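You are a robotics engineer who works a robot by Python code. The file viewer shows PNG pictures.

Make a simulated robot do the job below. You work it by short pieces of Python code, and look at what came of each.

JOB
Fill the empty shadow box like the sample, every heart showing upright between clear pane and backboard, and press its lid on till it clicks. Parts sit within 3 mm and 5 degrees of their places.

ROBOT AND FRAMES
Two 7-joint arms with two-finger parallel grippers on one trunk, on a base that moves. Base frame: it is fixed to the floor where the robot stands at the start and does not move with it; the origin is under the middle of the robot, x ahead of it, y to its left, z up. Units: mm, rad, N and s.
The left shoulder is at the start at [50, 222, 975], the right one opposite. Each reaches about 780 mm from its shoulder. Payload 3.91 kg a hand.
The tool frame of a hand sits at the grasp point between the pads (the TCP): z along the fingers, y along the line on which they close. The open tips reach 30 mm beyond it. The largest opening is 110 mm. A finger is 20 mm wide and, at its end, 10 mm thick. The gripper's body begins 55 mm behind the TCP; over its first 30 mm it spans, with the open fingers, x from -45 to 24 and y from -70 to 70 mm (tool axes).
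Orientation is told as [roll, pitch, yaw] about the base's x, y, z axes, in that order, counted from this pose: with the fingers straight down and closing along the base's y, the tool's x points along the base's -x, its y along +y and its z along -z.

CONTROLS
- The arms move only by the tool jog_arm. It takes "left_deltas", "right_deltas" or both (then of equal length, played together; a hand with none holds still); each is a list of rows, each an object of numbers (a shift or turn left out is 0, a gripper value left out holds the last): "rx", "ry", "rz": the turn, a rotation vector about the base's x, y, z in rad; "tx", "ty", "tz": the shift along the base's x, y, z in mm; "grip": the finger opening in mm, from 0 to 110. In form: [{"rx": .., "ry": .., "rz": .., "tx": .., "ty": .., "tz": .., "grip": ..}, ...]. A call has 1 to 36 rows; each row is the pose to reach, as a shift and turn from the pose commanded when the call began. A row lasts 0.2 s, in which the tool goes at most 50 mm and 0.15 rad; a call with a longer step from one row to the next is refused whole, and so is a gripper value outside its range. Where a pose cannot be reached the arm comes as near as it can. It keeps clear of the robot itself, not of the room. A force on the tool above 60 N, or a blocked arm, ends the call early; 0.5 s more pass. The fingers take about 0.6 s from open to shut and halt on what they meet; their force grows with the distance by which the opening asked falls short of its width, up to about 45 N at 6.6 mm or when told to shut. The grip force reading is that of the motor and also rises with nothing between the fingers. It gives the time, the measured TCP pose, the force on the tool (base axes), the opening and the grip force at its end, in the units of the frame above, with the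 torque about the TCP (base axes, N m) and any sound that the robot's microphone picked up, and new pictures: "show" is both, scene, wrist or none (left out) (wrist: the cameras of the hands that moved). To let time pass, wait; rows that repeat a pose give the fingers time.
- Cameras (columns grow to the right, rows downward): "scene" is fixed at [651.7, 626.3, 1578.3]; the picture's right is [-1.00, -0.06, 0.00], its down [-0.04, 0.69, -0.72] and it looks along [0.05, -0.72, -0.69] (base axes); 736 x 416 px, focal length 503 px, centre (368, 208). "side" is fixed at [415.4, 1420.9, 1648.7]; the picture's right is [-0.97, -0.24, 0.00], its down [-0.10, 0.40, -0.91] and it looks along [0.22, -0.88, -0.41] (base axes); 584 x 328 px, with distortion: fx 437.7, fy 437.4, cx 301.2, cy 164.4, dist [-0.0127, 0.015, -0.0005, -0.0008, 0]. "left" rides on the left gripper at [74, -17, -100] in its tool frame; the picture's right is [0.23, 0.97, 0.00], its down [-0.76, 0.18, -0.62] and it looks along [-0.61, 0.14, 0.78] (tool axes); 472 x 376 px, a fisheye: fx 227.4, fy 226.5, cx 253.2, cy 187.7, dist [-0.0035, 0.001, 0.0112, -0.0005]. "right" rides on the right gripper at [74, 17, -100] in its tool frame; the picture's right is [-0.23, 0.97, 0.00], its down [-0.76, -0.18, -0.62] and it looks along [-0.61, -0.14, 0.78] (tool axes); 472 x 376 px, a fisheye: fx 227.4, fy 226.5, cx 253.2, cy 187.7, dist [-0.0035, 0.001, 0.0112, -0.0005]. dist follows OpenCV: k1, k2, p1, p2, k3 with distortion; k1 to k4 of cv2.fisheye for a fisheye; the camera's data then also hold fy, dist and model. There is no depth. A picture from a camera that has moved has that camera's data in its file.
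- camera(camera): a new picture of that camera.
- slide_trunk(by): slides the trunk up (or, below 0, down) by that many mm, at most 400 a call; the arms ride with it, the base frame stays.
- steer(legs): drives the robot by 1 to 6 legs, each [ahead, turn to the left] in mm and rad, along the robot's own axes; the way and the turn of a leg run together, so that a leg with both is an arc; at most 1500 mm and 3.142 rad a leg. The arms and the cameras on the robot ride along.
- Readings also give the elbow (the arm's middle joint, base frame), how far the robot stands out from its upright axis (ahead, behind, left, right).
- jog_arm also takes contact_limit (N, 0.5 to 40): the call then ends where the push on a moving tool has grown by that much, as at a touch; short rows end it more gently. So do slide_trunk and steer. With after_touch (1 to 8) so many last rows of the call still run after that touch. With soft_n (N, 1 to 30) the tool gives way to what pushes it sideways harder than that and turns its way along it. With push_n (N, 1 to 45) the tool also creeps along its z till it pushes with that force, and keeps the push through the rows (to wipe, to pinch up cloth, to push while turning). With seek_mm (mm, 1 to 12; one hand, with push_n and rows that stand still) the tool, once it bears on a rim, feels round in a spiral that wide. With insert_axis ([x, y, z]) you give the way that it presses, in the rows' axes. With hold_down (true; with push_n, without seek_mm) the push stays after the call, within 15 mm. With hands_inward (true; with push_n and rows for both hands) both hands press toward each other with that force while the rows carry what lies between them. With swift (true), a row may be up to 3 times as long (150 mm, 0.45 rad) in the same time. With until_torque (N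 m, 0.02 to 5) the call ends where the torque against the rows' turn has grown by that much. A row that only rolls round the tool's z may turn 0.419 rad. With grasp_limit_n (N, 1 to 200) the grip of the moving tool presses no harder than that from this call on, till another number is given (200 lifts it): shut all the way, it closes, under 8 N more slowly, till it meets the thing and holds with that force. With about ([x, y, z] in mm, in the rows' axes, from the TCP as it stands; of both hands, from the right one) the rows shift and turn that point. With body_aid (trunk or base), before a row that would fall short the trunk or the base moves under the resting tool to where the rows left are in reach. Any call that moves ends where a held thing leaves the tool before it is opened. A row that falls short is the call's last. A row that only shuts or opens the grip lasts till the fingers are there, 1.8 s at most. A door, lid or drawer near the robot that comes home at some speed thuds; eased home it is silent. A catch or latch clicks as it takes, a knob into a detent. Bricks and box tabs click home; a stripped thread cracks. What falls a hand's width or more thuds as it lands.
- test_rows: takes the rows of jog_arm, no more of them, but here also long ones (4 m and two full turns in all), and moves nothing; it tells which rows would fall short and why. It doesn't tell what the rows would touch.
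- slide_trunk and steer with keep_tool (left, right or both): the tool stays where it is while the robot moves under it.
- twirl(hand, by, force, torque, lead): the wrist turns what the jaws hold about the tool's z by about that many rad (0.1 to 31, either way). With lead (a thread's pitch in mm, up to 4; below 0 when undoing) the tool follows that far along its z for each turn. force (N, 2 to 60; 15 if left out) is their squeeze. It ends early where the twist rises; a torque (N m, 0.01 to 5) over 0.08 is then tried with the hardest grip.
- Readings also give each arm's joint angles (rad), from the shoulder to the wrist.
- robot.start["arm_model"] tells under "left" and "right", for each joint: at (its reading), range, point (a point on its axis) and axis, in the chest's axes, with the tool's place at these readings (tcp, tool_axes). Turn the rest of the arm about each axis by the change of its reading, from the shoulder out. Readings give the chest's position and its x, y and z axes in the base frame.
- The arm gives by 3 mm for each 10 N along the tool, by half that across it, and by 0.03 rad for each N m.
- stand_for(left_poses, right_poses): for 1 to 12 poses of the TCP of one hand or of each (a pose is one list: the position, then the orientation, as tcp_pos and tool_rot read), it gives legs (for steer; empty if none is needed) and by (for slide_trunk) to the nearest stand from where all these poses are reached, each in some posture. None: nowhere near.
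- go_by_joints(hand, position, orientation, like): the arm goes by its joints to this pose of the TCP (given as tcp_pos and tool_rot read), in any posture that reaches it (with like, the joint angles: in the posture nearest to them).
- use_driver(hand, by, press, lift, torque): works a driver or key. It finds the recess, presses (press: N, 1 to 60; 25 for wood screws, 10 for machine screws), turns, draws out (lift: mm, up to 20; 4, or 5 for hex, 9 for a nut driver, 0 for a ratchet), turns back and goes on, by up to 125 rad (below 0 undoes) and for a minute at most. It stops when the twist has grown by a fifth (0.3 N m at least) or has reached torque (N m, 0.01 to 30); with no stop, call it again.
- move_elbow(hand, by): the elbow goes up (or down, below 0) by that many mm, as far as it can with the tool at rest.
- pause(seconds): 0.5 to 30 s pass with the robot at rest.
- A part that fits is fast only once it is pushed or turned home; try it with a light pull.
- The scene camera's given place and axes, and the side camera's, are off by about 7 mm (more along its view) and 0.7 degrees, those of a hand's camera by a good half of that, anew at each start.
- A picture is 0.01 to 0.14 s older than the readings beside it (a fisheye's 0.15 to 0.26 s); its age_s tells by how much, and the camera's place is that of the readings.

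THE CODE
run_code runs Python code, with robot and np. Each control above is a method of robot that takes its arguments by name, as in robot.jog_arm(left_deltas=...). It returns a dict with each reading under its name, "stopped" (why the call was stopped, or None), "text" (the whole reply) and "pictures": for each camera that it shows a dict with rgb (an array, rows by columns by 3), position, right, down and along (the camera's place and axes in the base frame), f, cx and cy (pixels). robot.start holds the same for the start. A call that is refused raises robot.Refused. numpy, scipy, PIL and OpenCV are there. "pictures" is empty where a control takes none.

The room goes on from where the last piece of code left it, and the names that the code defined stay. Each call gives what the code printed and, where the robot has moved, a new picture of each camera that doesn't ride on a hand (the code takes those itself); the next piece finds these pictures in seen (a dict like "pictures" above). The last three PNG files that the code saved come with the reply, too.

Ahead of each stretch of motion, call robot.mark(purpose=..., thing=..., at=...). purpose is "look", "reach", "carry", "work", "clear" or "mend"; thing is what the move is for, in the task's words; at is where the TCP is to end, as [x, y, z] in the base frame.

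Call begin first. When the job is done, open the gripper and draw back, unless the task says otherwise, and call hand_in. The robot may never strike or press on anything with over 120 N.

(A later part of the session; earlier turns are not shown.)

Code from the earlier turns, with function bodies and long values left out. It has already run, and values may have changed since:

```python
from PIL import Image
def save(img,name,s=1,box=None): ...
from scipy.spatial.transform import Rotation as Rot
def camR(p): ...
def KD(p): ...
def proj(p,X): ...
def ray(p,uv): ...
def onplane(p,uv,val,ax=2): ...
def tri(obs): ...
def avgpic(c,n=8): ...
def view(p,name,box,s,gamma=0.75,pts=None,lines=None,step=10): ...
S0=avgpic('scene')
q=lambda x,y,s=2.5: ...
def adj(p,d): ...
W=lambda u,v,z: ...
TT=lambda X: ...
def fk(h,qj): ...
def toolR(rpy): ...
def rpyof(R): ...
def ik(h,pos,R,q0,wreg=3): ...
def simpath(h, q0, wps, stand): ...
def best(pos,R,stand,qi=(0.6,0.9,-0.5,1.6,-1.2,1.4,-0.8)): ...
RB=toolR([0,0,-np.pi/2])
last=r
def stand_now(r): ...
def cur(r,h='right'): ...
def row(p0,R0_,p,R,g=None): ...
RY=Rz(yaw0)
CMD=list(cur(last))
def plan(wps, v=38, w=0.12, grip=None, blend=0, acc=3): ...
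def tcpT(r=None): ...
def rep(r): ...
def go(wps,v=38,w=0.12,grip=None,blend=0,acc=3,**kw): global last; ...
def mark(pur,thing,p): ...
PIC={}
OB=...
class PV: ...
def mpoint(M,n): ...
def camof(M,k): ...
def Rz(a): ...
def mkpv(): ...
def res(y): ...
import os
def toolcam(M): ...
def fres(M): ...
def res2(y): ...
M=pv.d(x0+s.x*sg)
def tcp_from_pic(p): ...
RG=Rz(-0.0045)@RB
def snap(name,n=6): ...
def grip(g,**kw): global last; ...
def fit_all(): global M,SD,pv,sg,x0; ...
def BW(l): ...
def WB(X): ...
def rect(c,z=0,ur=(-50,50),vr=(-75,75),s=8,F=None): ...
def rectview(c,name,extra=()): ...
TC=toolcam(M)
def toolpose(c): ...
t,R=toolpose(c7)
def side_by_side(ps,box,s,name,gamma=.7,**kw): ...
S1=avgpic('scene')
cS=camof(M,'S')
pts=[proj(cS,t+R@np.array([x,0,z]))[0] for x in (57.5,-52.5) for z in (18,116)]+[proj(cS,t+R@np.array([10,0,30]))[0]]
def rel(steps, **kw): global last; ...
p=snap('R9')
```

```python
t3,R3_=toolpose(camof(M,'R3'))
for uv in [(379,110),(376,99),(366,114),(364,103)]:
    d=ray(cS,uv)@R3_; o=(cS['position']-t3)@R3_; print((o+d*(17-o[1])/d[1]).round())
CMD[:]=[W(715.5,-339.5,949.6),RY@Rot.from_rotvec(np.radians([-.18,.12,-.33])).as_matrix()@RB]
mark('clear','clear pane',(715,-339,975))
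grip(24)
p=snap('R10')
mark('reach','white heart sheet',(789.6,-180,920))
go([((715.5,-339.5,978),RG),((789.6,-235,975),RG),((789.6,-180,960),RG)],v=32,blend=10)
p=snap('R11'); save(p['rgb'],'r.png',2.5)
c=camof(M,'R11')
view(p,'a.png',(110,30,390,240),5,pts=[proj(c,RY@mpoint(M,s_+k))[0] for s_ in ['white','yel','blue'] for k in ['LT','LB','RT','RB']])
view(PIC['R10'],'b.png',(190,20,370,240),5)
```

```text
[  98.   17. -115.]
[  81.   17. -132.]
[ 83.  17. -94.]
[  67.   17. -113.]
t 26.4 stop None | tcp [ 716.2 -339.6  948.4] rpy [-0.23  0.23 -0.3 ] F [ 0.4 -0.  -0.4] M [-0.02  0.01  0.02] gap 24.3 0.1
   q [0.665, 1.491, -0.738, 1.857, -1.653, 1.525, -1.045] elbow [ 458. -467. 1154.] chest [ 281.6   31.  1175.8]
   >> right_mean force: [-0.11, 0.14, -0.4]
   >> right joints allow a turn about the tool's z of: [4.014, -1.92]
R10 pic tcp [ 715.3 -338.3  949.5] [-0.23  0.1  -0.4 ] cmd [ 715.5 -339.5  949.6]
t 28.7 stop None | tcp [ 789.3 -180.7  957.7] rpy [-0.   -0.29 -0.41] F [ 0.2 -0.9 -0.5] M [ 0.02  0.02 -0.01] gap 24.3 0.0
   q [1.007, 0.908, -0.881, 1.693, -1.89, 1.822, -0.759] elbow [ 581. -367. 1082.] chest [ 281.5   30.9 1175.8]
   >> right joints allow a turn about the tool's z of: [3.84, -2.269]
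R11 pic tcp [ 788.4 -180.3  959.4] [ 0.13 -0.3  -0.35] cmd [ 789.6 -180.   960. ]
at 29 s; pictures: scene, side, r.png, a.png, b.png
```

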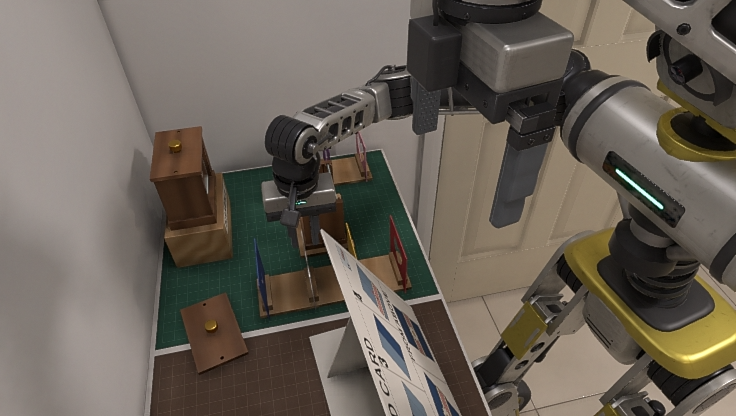

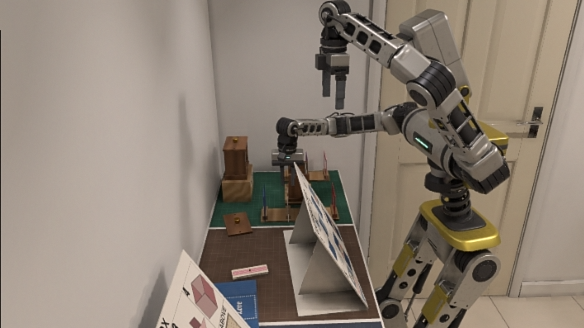

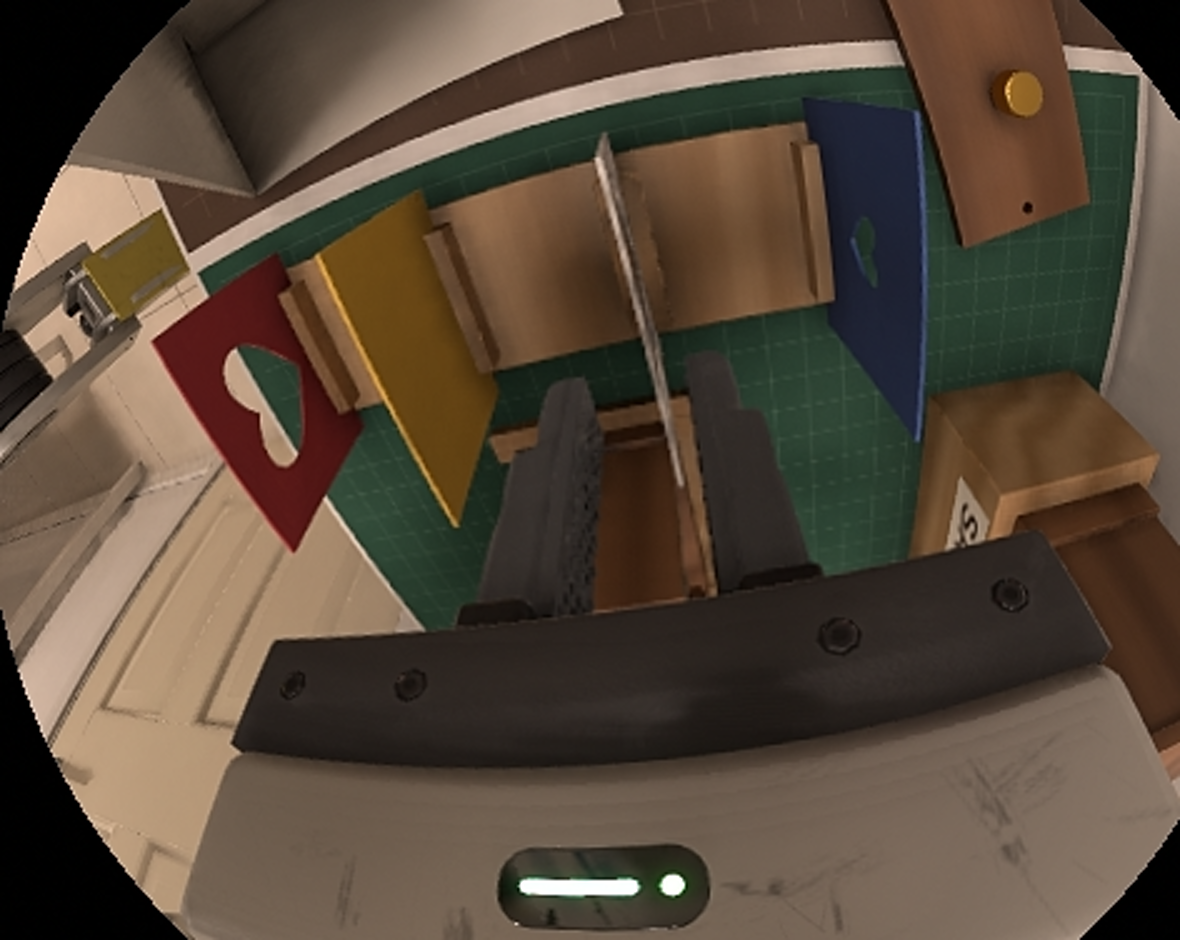

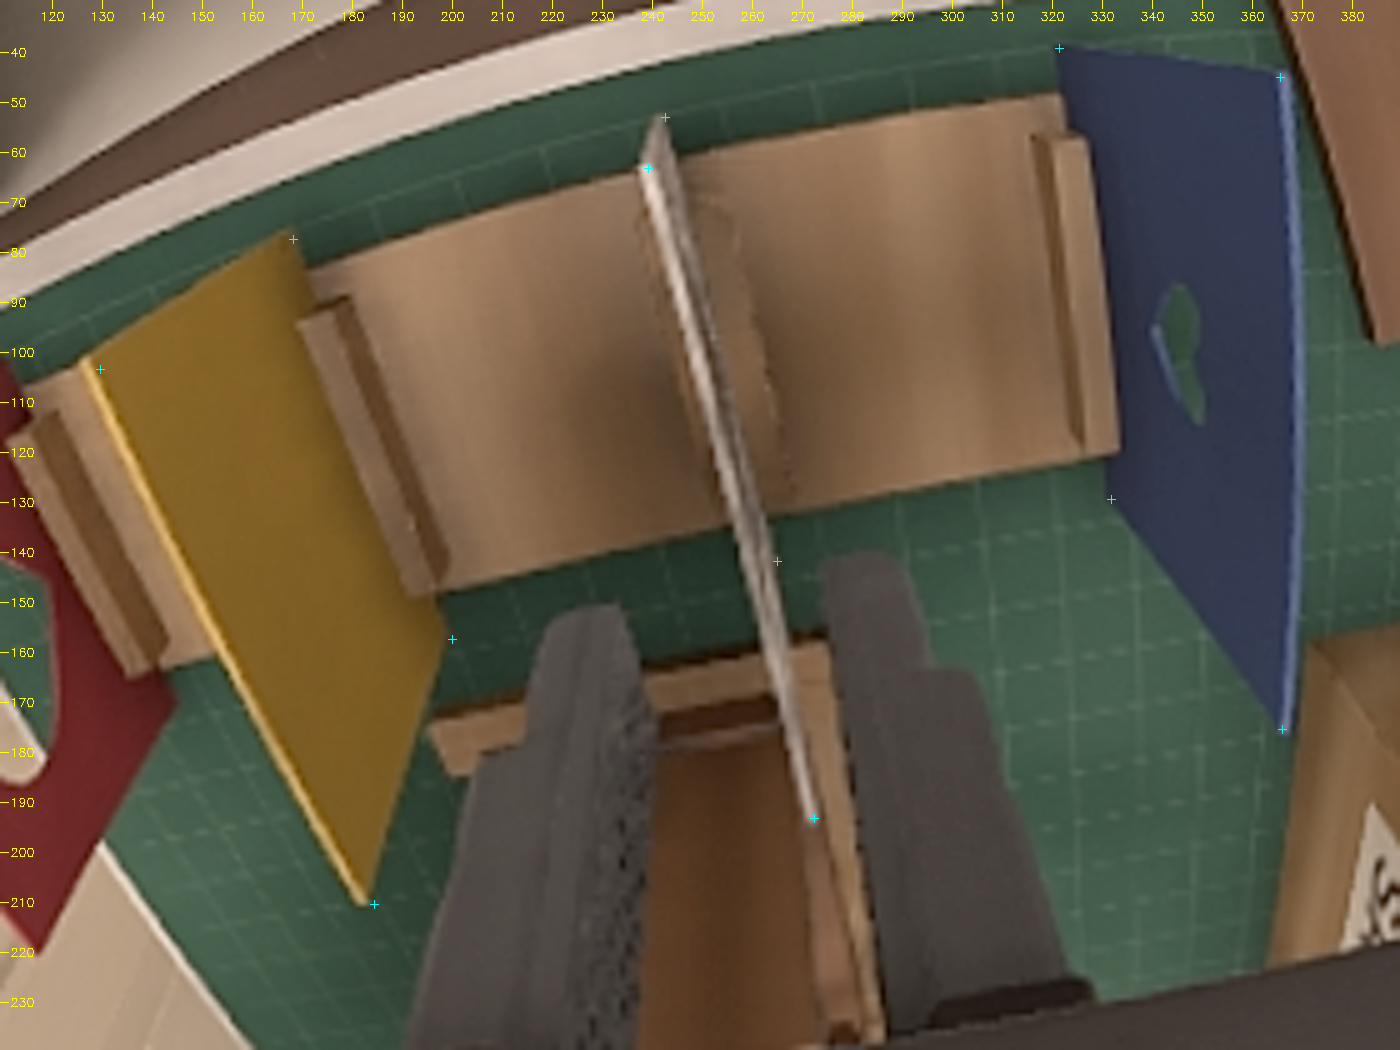

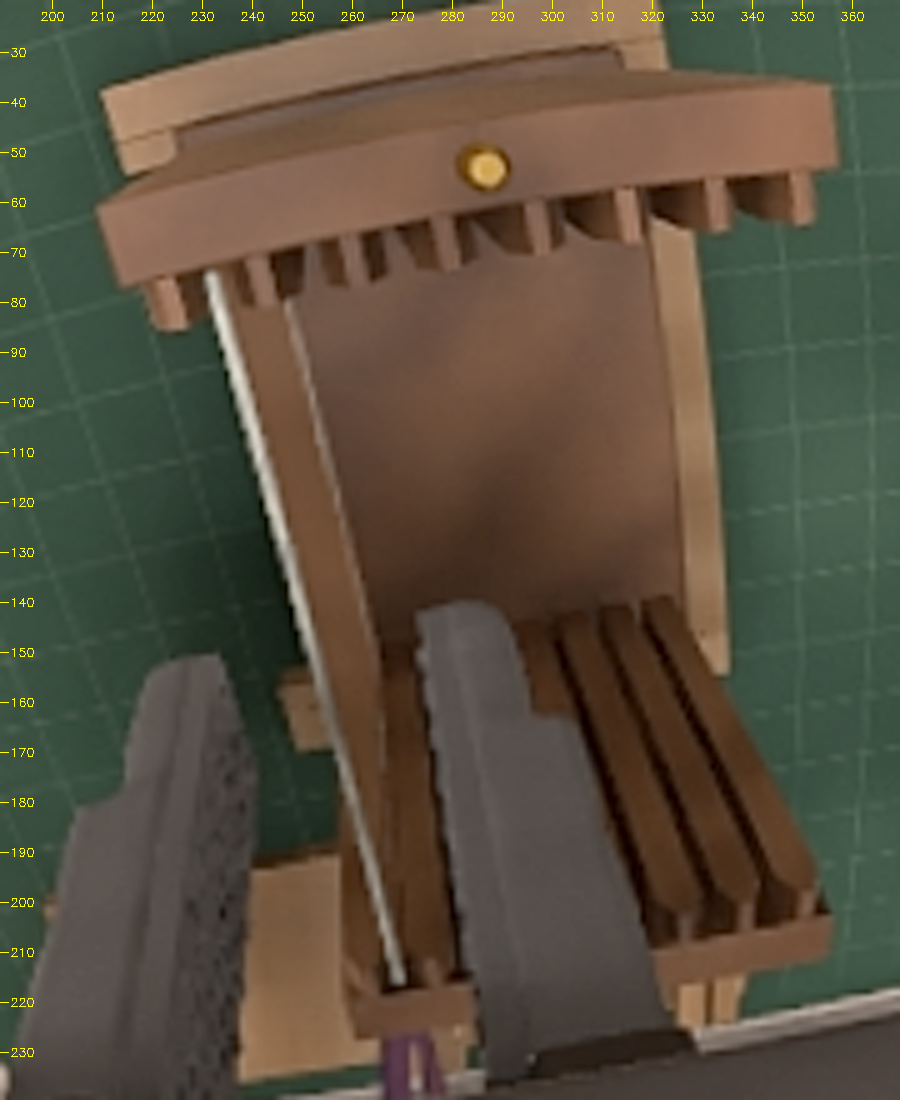

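```python
OB['R11']={'whiteLT':(238.4,62.3),'whiteLB':(241.3,52.3),'whiteRT':(272.2,194),'yelLT':(126.5,101.5),'yelLB':(167,75.5),'yelRT':(182.2,210.3),'yelRB':(199,156.5),'blueLT':(366.3,44.2),'blueLB':(321.3,38.7),'blueRT':(366.7,176),'blueRB':(331.3,128.5),'redLT':q(153,342),'redRT':q(294,552),'redLB':q(277,255),'redRB':q(362,427),'matFL':q(199,273),'matBL':q(1138,76),'lidknob':q(1022,93),'holeR':q(1028,208)}
OB['R10']={'wLoF':(209,61.3),'wLiF':(213.7,77.5),'wLoB':(356,36.3),'wLiB':(357.3,52.7),'pinL':(287,53.3),'wRiB':(356,202.5),'wRoB':(355.5,211.7),'wRoF':(261,227)}
del OB['R7']['yelRT']
rel([(0,0.3,-10),(0,.8,-25),(0,1,-35),(0,1,-39)])
grip(0)
p=snap('R12')
mark('carry','white heart sheet into the second slot',(725,-342,956))
rel([(0,0,z) for z in (2,5,9,13,17,22)])
p2=snap('R13')
side_by_side([p,p2],(215,35,290,185),9,'a.png')
```

```text
t 29.8 stop None | tcp [ 790.5 -180.8  920.5] rpy [ 0.11 -0.29 -0.41] F [-0.5  0.  -0.6] M [-0.04  0.01  0.03] gap 24.3 0.1
   q [0.944, 0.904, -0.911, 1.67, -1.934, 1.735, -0.777] elbow [ 573. -368. 1068.] chest [ 281.6   31.  1175.8]
   >> right joints allow a turn about the tool's z of: [3.84, -2.269]
t 30.4 stop None | tcp [ 790.4 -180.6  920.5] rpy [ 0.06 -0.17 -0.3 ] F [0.5 0.7 0.2] M [0.01 0.06 0.03] gap 0.4 45.2
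   q [0.944, 0.904, -0.911, 1.67, -1.934, 1.735, -0.778] elbow [ 573. -368. 1068.] chest [ 281.5   31.  1175.8]
   >> right_mean force: [-0.22, 0.12, 0.2]
   >> right joints allow a turn about the tool's z of: [3.84, -2.269]
R12 pic tcp [ 790.2 -181.   920.8] [ 0.09 -0.32 -0.39] cmd [ 789.6 -179.   921. ]
t 32.0 stop None | tcp [ 790.7 -179.1  942. ] rpy [ 0.11 -0.29 -0.47] F [ 0.4 -0.2 -0.3] M [-0.01  0.03 -0.01] gap 0.4 44.8
   q [0.984, 0.901, -0.897, 1.679, -1.909, 1.784, -0.768] elbow [ 579. -369. 1076.] chest [ 281.5   31.  1175.8]
   >> right joints allow a turn about the tool's z of: [3.84, -2.269]
R13 pic tcp [ 790.3 -178.   941.8] [ 0.28 -0.27 -0.32] cmd [ 789.6 -179.   943. ]
at 32 s; pictures: scene, side, a.png
```

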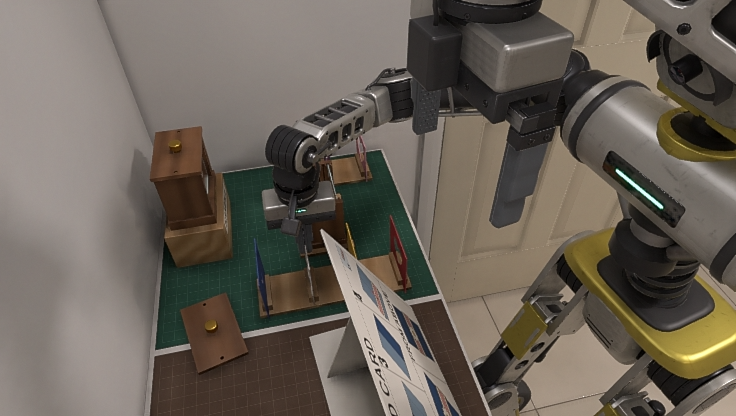

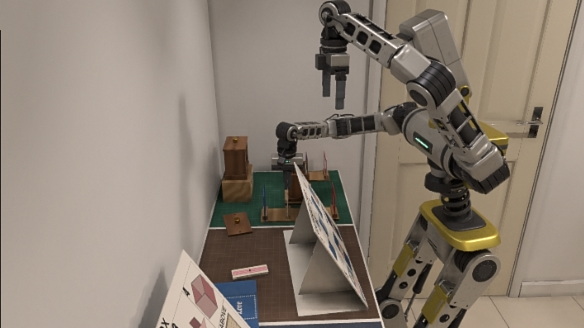

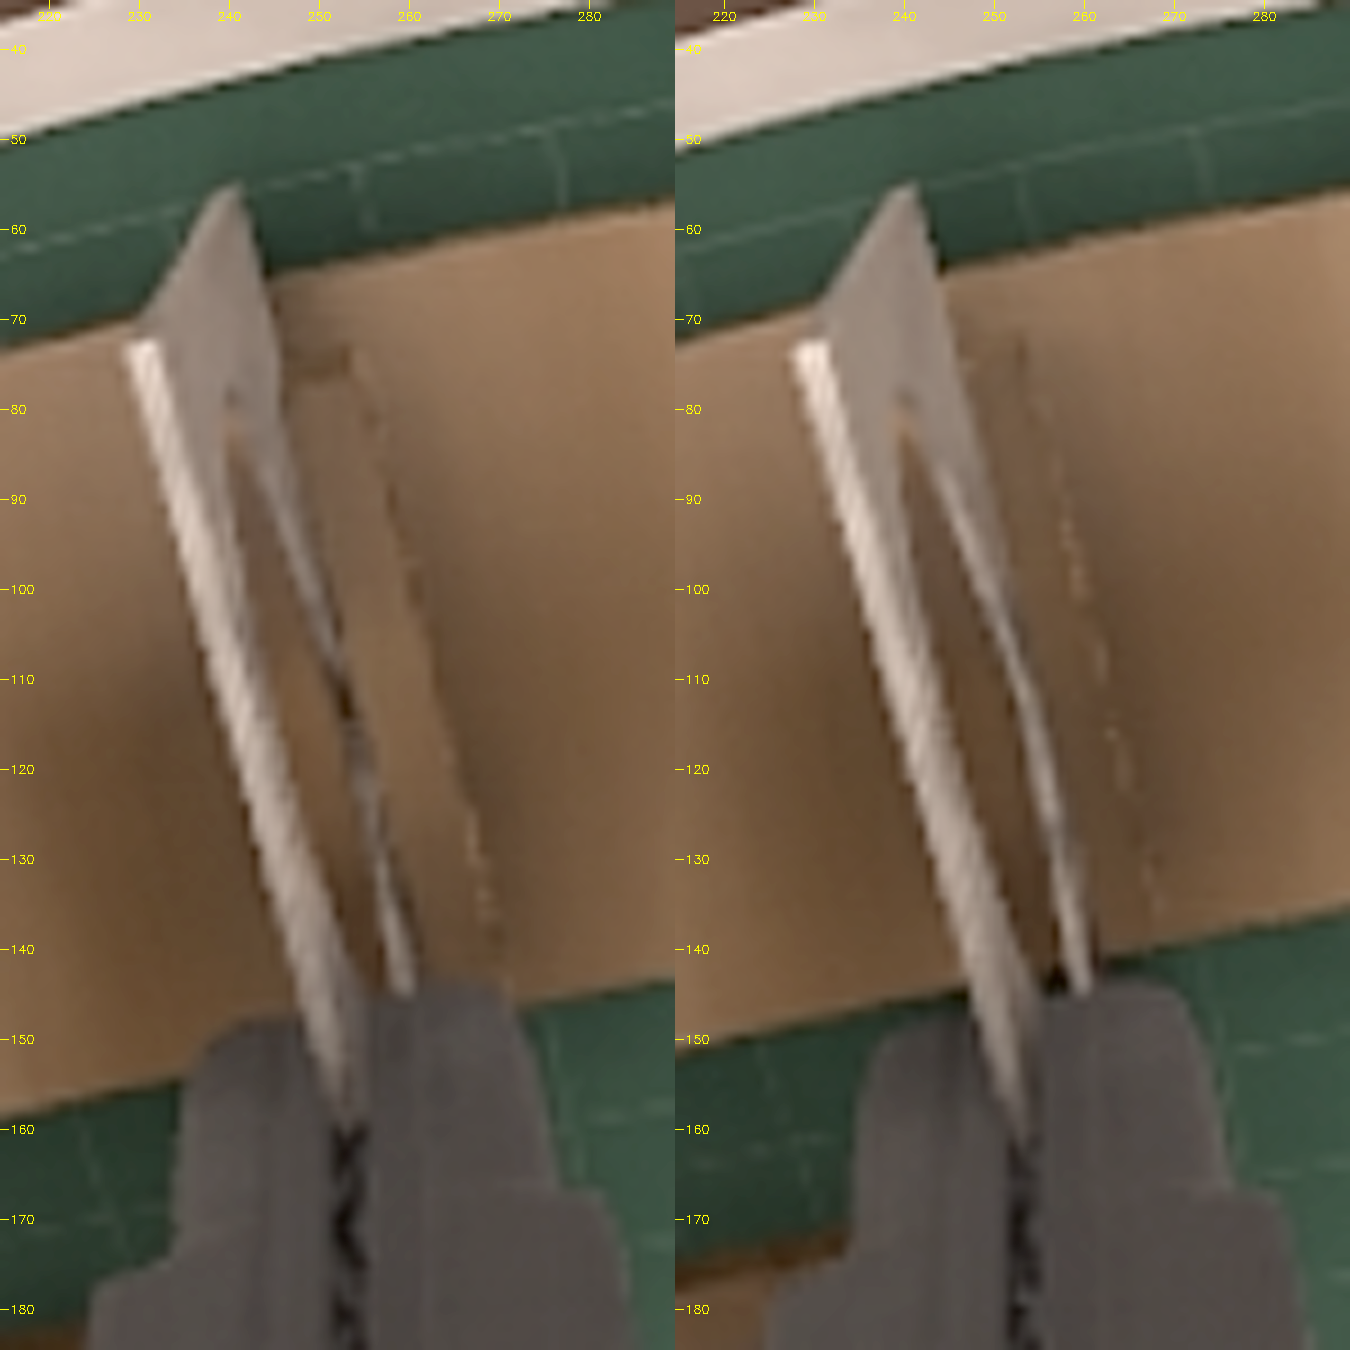

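```python
fit_all(); TC=toolcam(M)
def inhand(lt,lb,zb):
    LT=onplane(TC,lt,zb-98.5); LB=onplane(TC,lb,zb); print('LT',LT,'LB',LB); return LT,LB
inhand((233.3,74.5),(241.6,56.5),125.3)
LT,LB=inhand((229.7,72.3),(240.3,54.7),108.7)
def slotT(k,LB,h):  # TCP target (table frame) with the sheet foot h above the rim
    return TT(BW([-40+10*k,55-LB[0],h+LB[2]])[0])
tg=slotT(2,LB,10); print(tg)
go([((789.6,-190,1055),RG),((tg[0]+8,tg[1]+25,1055),RG),(tg,RG)],v=32,blend=12)
def hover(name,LB):
    p=snap(name); c=camof(M,name); t,R=toolpose(c)
    E=[WB(t+R@LB),WB(t+R@(LB-[110,0,0]))]; print(E)
    rectview(c,'a.png',E); return c
c=hover('R14',LB)
side_by_side([PIC['R13'],PIC['R14']],(215,35,290,185),9,'b.png')
```

```text
131.9737115967982 [ 75.482  15.576 -99.026]
heR [-1.724 -1.482  0.063 -0.001  0.002  0.001] [0.196 0.657 0.753 0.001 0.001 0.001]
heL [ 2.792  3.806  4.231 -0.002 -0.007  0.001] [1.599 1.979 2.008 0.003 0.004 0.003]
heS [-7.456  2.16  -2.433  0.004 -0.006 -0.003] [2.303 2.15  2.306 0.002 0.002 0.002]
nR0 [-0.232  0.615  0.277 -0.001 -0.002 -0.   ] [0.666 0.765 0.689 0.002 0.002 0.001]
nR1 [-0.041  0.593 -0.692 -0.001 -0.001  0.001] [0.609 0.694 0.738 0.001 0.001 0.001]
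nR2 [ 0.09  -0.104 -1.174  0.     0.001 -0.001] [0.459 0.445 0.593 0.001 0.001 0.001]
nR3 [ 0.56   0.168 -0.69   0.     0.001  0.   ] [0.453 0.427 0.553 0.001 0.001 0.001]
nR4 [-1.687 -0.137  0.21   0.002  0.     0.   ] [0.563 0.458 0.428 0.002 0.001 0.001]
nL1 [ 0.12  -0.204  0.163  0.001  0.001 -0.   ] [0.67  0.681 0.695 0.001 0.001 0.001]
nL0 [ 0.01   0.382  0.007 -0.001 -0.001  0.   ] [0.661 0.717 0.685 0.001 0.002 0.001]
nR7 [ 0.644 -0.796 -0.105  0.001 -0.001  0.   ] [0.5   0.539 0.487 0.001 0.001 0.001]
nR5 [ 0.94   0.312  0.042 -0.001  0.    -0.001] [0.57  0.43  0.451 0.001 0.001 0.001]
nR11 [ 0.331 -0.433  1.123 -0.    -0.     0.   ] [0.521 0.5   0.495 0.001 0.001 0.001]
nR10 [-0.425  0.375  0.616 -0.001  0.     0.001] [0.439 0.411 0.455 0.002 0.001 0.001]
sheet [108.916  98.107 812.147] [0.254 0.416 1.082]
rackyaw [-0.004] [0.003]
clear [ 788.753 -499.746    0.001   -0.024] [0.811 0.584 0.003 0.004]
white [ 788.929 -174.773    0.003    0.027] [0.778 0.629 0.003 0.005]
pink [ 619.882 -499.616   -0.004    0.027] [0.896 0.661 0.004 0.007]
red [ 619.917 -175.319   -0.002    0.023] [0.767 0.64  0.004 0.005]
purp [ 704.4   -499.393   -0.002   -0.028] [0.75  0.593 0.003 0.004]
blue [ 872.959 -174.892    0.       0.033] [0.829 0.668 0.003 0.005]
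yel [ 704.475 -175.088    0.003    0.026] [0.723 0.635 0.004 0.005]
box [ 744.283 -337.241  924.487   -0.005] [0.522 0.473 0.94  0.002]
bdim [56.342 65.655 39.832 60.846  4.154] [0.172 0.175 0.125 0.194 0.301]
matFR [ 556.497 -564.736  801.823] [1.017 1.062 1.461]
matFL [ 557.856 -109.734  803.909] [0.955 0.855 1.336]
matBL [1071.129 -109.958  802.184] [1.44  1.067 1.75 ]
jigFR [ 687.788 -419.462  810.757] [0.805 0.67  1.349]
lidknob [ 971.847 -121.437  826.889] [1.184 0.94  1.72 ]
cardtop [ 769.073  -73.342 1067.2  ] [0.8   0.886 1.431]
matBR [1074.174 -565.811  800.648] [2.939 1.836 2.57 ]
holeR [ 987.059 -180.475  811.006] [1.05  0.86  1.285]
holeL [957.698 -62.99  810.688] [1.227 1.43  2.429]
fing [ 9.587  1.115 28.274] [0.2   0.214 1.005]
R0 redLB [-1.162 -0.342]
R1 wRoF [-1.151  0.225]
R2 purpLB [ 0.571 -1.144]
R2 clearLB [ 1.323 -0.332]
L0 matFR [-2.155  0.07 ]
R5 pinR [ 1.59  -0.597]
LT [56.938  0.229 26.8  ] LB [ 58.036   0.384 125.3  ]
LT [60.882  0.9   10.2  ] LB [ 61.223   0.818 108.7  ]
[ 724.252 -343.365 1043.187]
t 34.6 stop None | tcp [ 724.8 -341.7 1044.7] rpy [ 0.11 -0.29 -0.47] F [-0.6 -0.4 -0.5] M [-0.01 -0.03 -0.02] gap 0.4 44.6
   q [1.33, 1.48, -1.117, 1.806, -1.543, 1.778, -1.061] elbow [ 468. -460. 1174.] chest [ 282.9   31.1 1174.9]
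   >> right joints allow a turn about the tool's z of: [4.014, -1.92]
R14 pic tcp [ 725.2 -340.6 1045.4] [ 0.08 -0.25 -0.34] cmd [ 724.3 -343.4 1043.2]
[array([-18.295,  57.397,  12.397]), array([-18.117, -52.603,  12.481])]
at 35 s; pictures: scene, side, a.png, b.png
```

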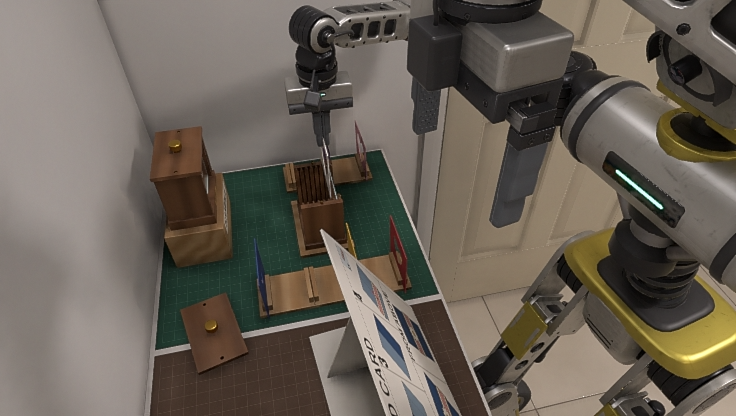

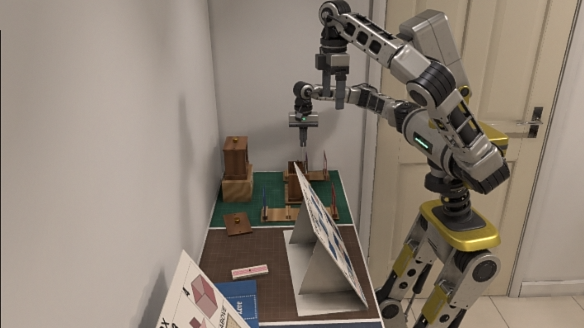

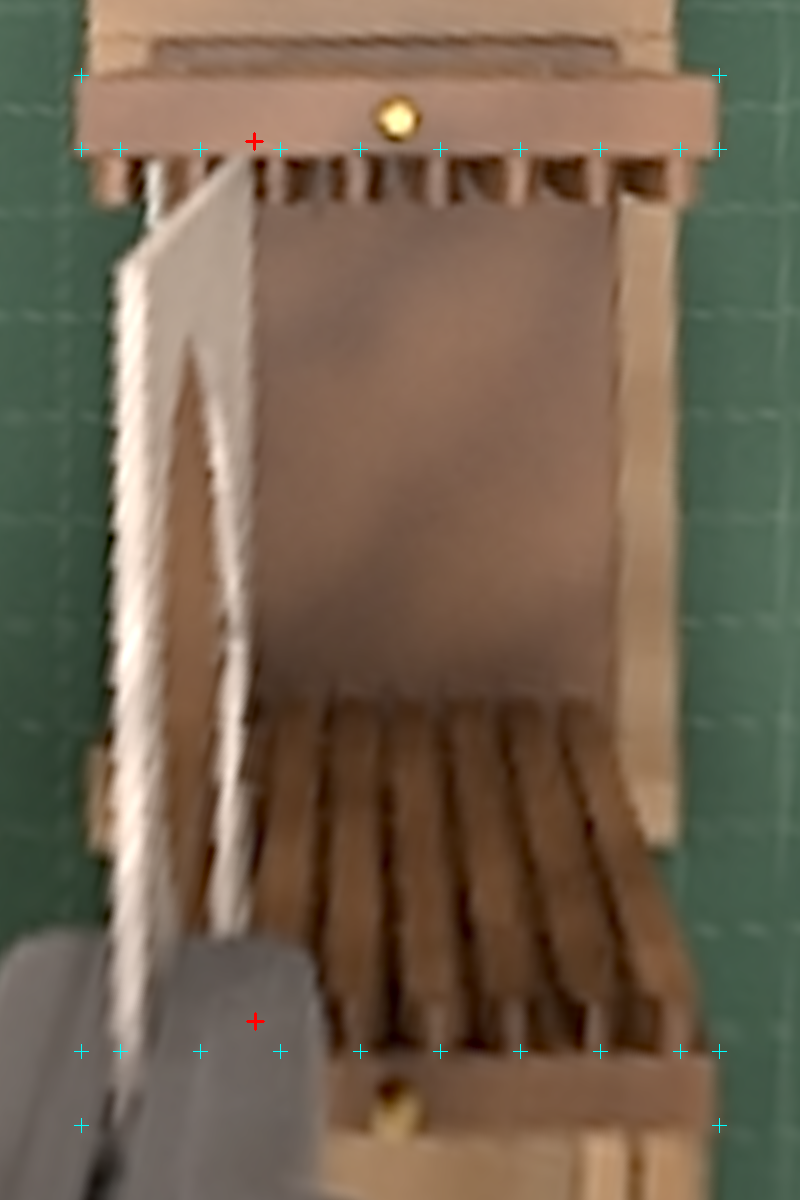

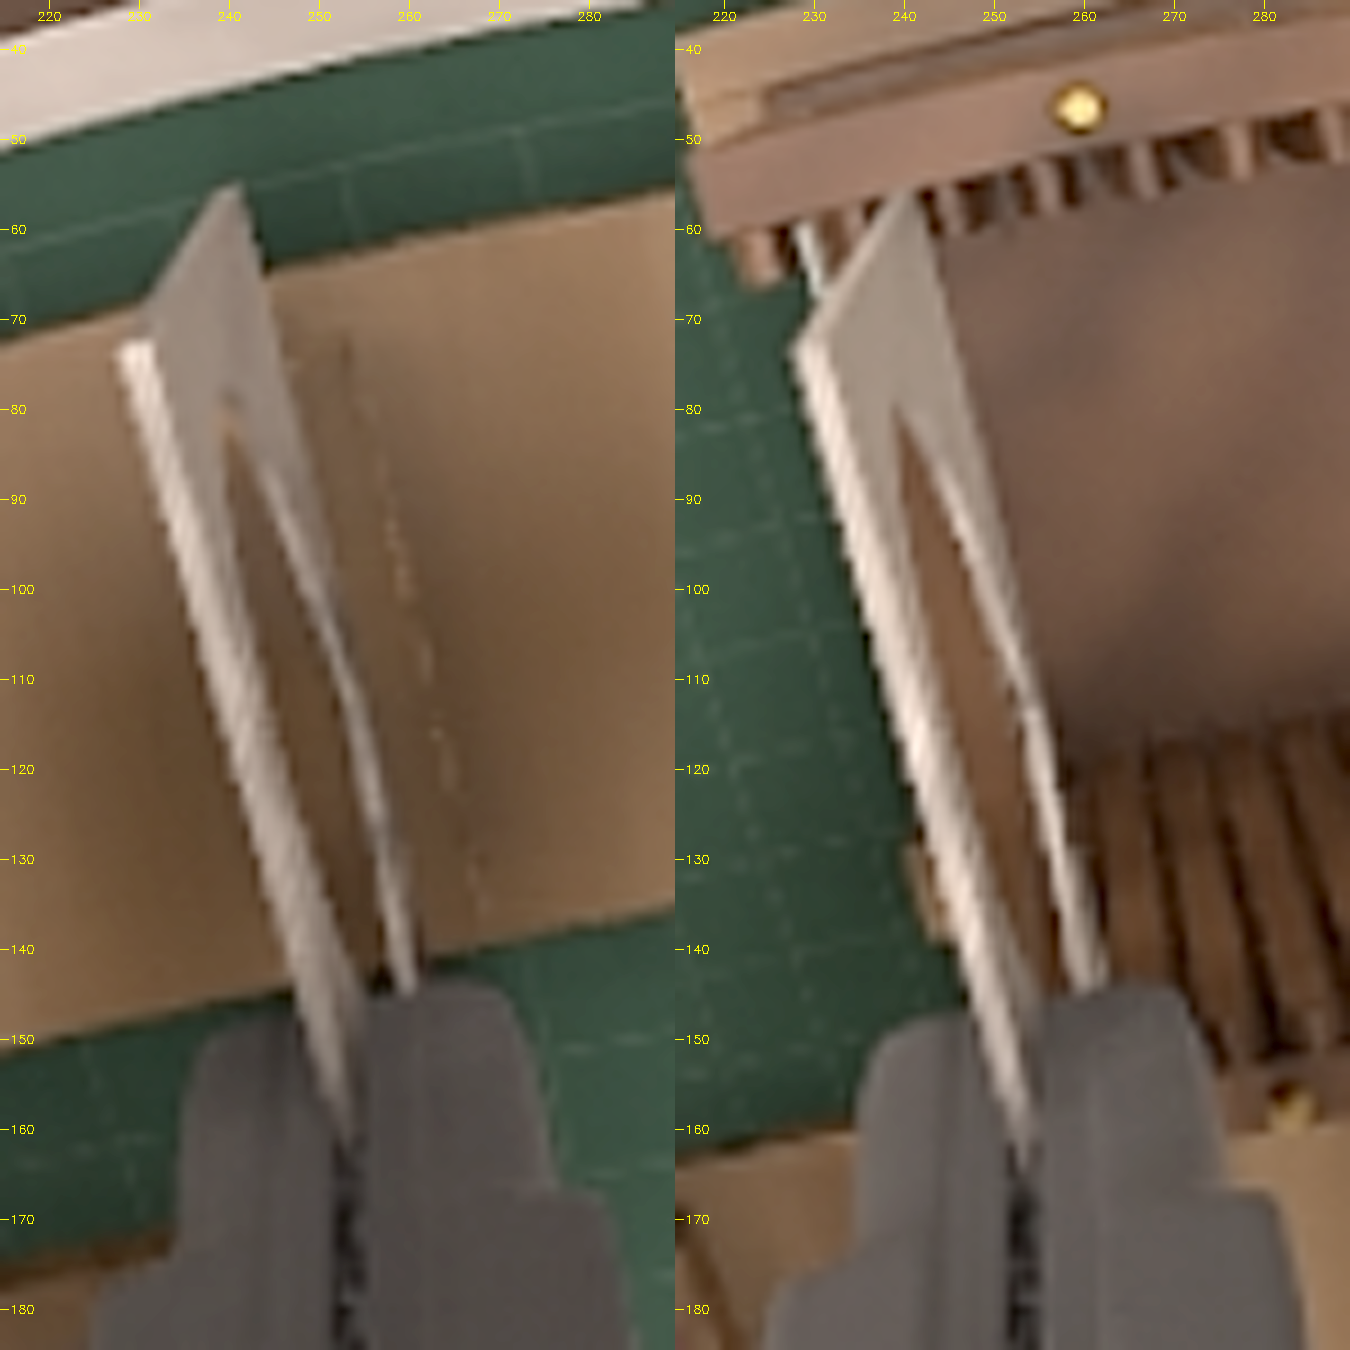

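```python
def boxoff(c):
    a,f=rect(c,ur=(-42,42),vr=(48,68)); g=a[...,0]
    vs=68-np.arange(g.shape[0])/8; us=-42+np.arange(g.shape[1])/8
    ev=[]
    for j in range(g.shape[1]):
        if abs(us[j])>34: continue
        hi_=g[(vs>58)&(vs<59.5),j].mean(); m=(vs>51.5)&(vs<55.5); lo_=g[m,j].min()
        if lo_<.5*hi_ and abs(us[j])>4:
            k=np.where((vs<58.5)&(g[:,j]<(hi_+lo_)/2))[0][0]; ev.append(vs[k]+1/16)
    a,f=rect(c,z=3.5,ur=(-8,8),vr=(53,69)); y=(a[...,0]+a[...,1])/2-1.35*a[...,2]; 
    U,V=np.meshgrid(-8+np.arange(y.shape[1])/8,69-np.arange(y.shape[0])/8)
    y=np.clip(y-np.median(y[V>58])-10,0,None)*(V>57)
    return (U*y).sum()/y.sum(),(V*y).sum()/y.sum(),np.median(ev) if ev else np.nan,len(ev)
def measure(name,k,LB,pic=True):
    if name not in PIC: snap(name)
    c=camof(M,name); t,R=toolpose(c)
    E=[WB(t+R@LB),WB(t+R@(LB-[110,0,0]))]
    pu,pv_,ev,n=boxoff(c)
    du=(-40+10*k+pu)-(E[0][0]+E[1][0])/2; dv=ev-1.0-E[0][1]
    print(f'{name}: pin {pu:.2f},{pv_:.2f} edge {ev:.2f} ({n}) foot {E[0].round(2)} {E[1].round(2)} -> du {du:.2f} dv {dv:.2f}')
    if pic: rectview(c,'a.png',E)
    return du,dv,min(E[0][2],E[1][2])
measure('R8',1,np.array([58.04,.38,125.3]),False)
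du,dv,h=measure('R14',2,LB,False)
assert abs(dv+2.9)<.7 and abs(du+2.3)<.8
rel([((du+.5)*.6,dv*.5,-3.5,0,.15,.05),(du+.5,dv*.85,-7,0,.27,.1),(du+.5,dv*.85,-8,0,.27,.1)])
du,dv,h=measure('R15',2,LB)
```

```text
R8: pin -0.28,60.06 edge 55.06 (340) foot [-29.58  53.37  -2.49] [-29.42 -56.63  -1.8 ] -> du -0.78 dv 0.69
R14: pin -0.37,60.63 edge 55.56 (271) foot [-18.29  57.4   12.4 ] [-18.12 -52.6   12.48] -> du -2.16 dv -2.83
t 35.3 stop None | tcp [ 722.7 -344.2 1037.1] rpy [ 0.06  0.17 -0.3 ] F [-0.1  0.7  2.6] M [-0.05 -0.06 -0.02] gap 0.4 44.6
   q [1.312, 1.491, -1.126, 1.808, -1.543, 1.758, -1.07] elbow [ 465. -461. 1173.] chest [ 282.9   31.2 1175. ]
   >> right joints allow a turn about the tool's z of: [4.014, -1.92]
R15 pic tcp [ 724.4 -344.6 1036.6] [ 0.17  0.15 -0.32] cmd [ 722.6 -345.8 1035.2]
R15: pin -0.02,60.11 edge 55.19 (320) foot [-19.79  53.58   3.69] [-19.57 -56.42   3.59] -> du -0.34 dv 0.61
at 35 s; pictures: scene, side, a.png
```

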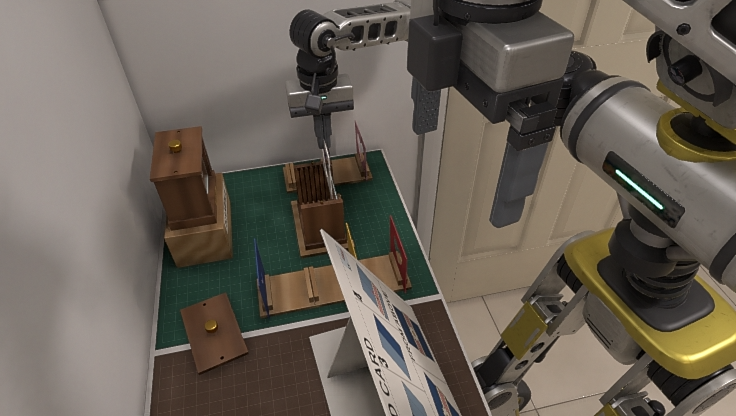

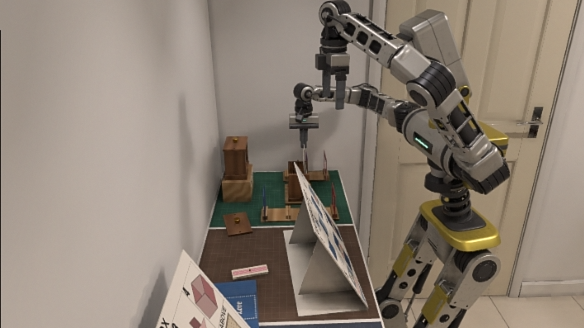

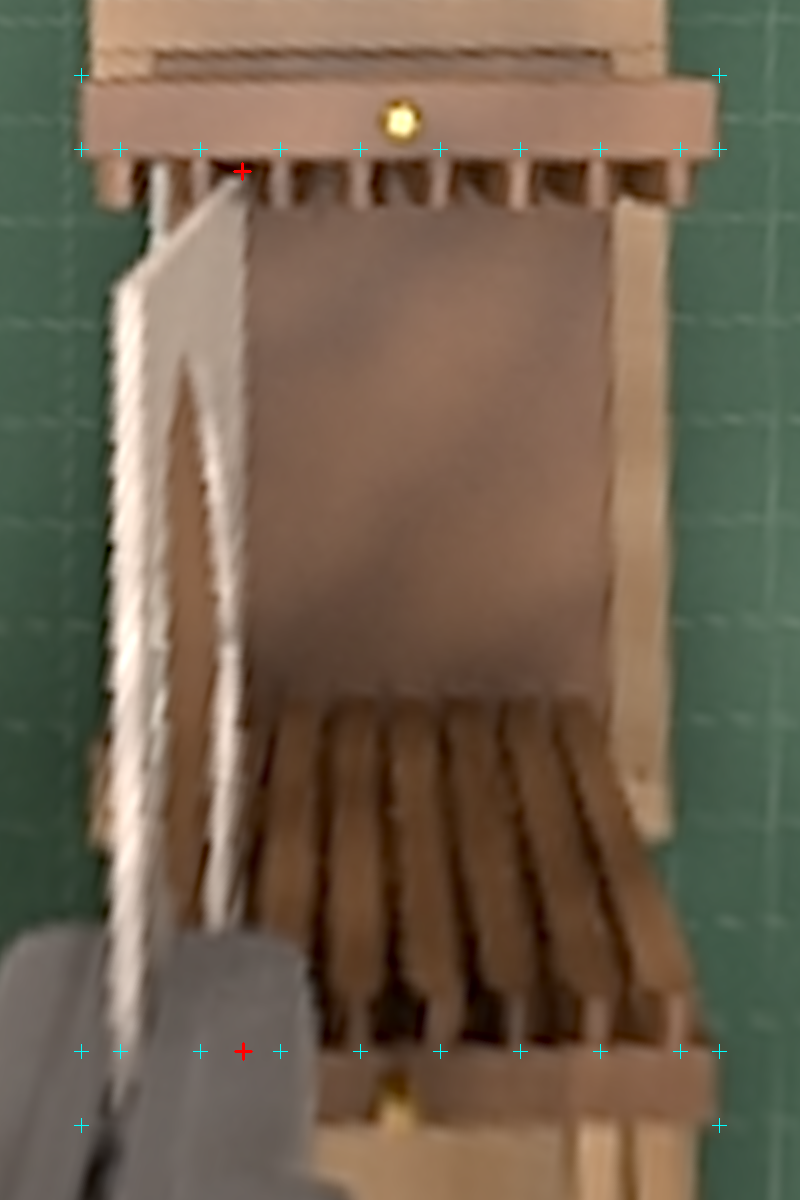

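```python
def insert(du,dv,zend=954.5,lim=4):
    D=TT(CMD[0])[2]-zend
    zs=[1,3.5]+list(np.linspace(3.5,D,int(np.ceil((D-3.5)/5))+1)[1:])
    rel([(du,dv,-z) for z in zs],contact_limit=lim)
insert(-.2,.5)
p=snap('R16'); view(p,'a.png',(170,20,370,240),5)
```

```text
t 36.4 stop stopped in row 3 (right hand): the force on the tool changed by as much as was asked; the commanded pose now lies on the row's line, as far along as the tool got | tcp [ 722.2 -344.1 1036.9] rpy [-0.   -0.06 -0.24] F [-0.3 -0.   0.3] M [-0.01 -0.01 -0.03] gap 0.4 44.9
   q [1.311, 1.492, -1.126, 1.813, -1.546, 1.758, -1.068] elbow [ 464. -466. 1173.] chest [ 282.9   31.1 1174.9]
   >> right joints allow a turn about the tool's z of: [4.014, -1.92]
   >> stopped in row 3 (right hand): the force on the tool changed by as much as was asked; the commanded pose now lies on the row's line, as far along as the tool got
R16 pic tcp [ 722.7 -344.8 1036.6] [-0.1  -0.02 -0.31] cmd [ 722.2 -344.1 1036.9]
at 36 s; pictures: scene, side, a.png
```

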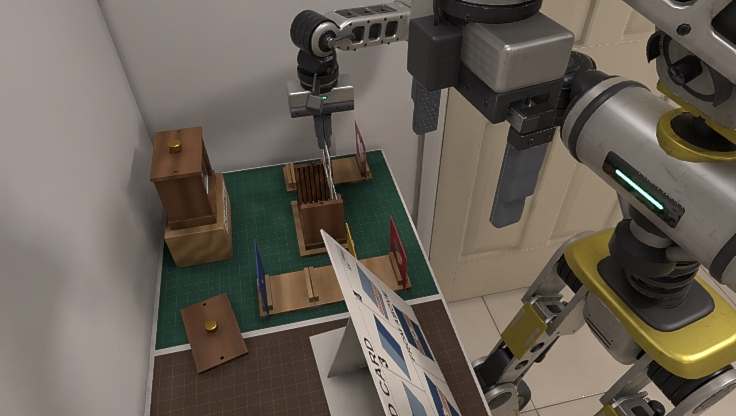

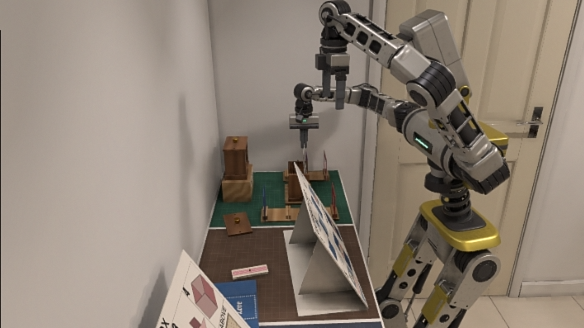

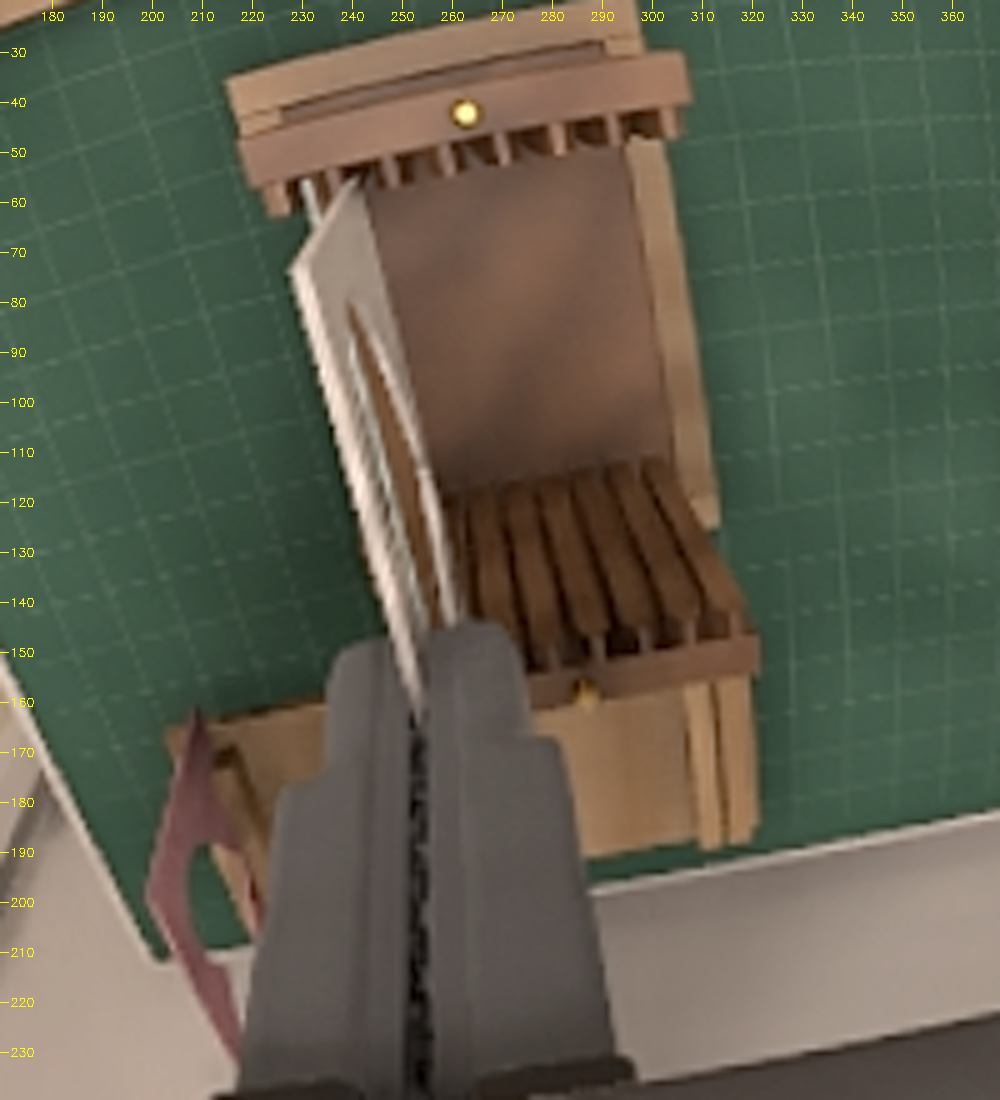

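```python
du,dv,h=measure('R16',2,LB)
S2=avgpic('scene'); cS=camof(M,'S')
side_by_side([S1,S2],(305,130,355,215),13,'b.png')
side_by_side([PIC['R8'],PIC['R15'],PIC['R16']],(222,42,258,82),13,'c.png')
```

```text
R16: pin 0.18,59.94 edge 54.81 (330) foot [-21.18  52.88   3.4 ] [-20.94 -57.12   3.82] -> du 1.24 dv 0.93
at 36 s; pictures: a.png, b.png, c.png
```

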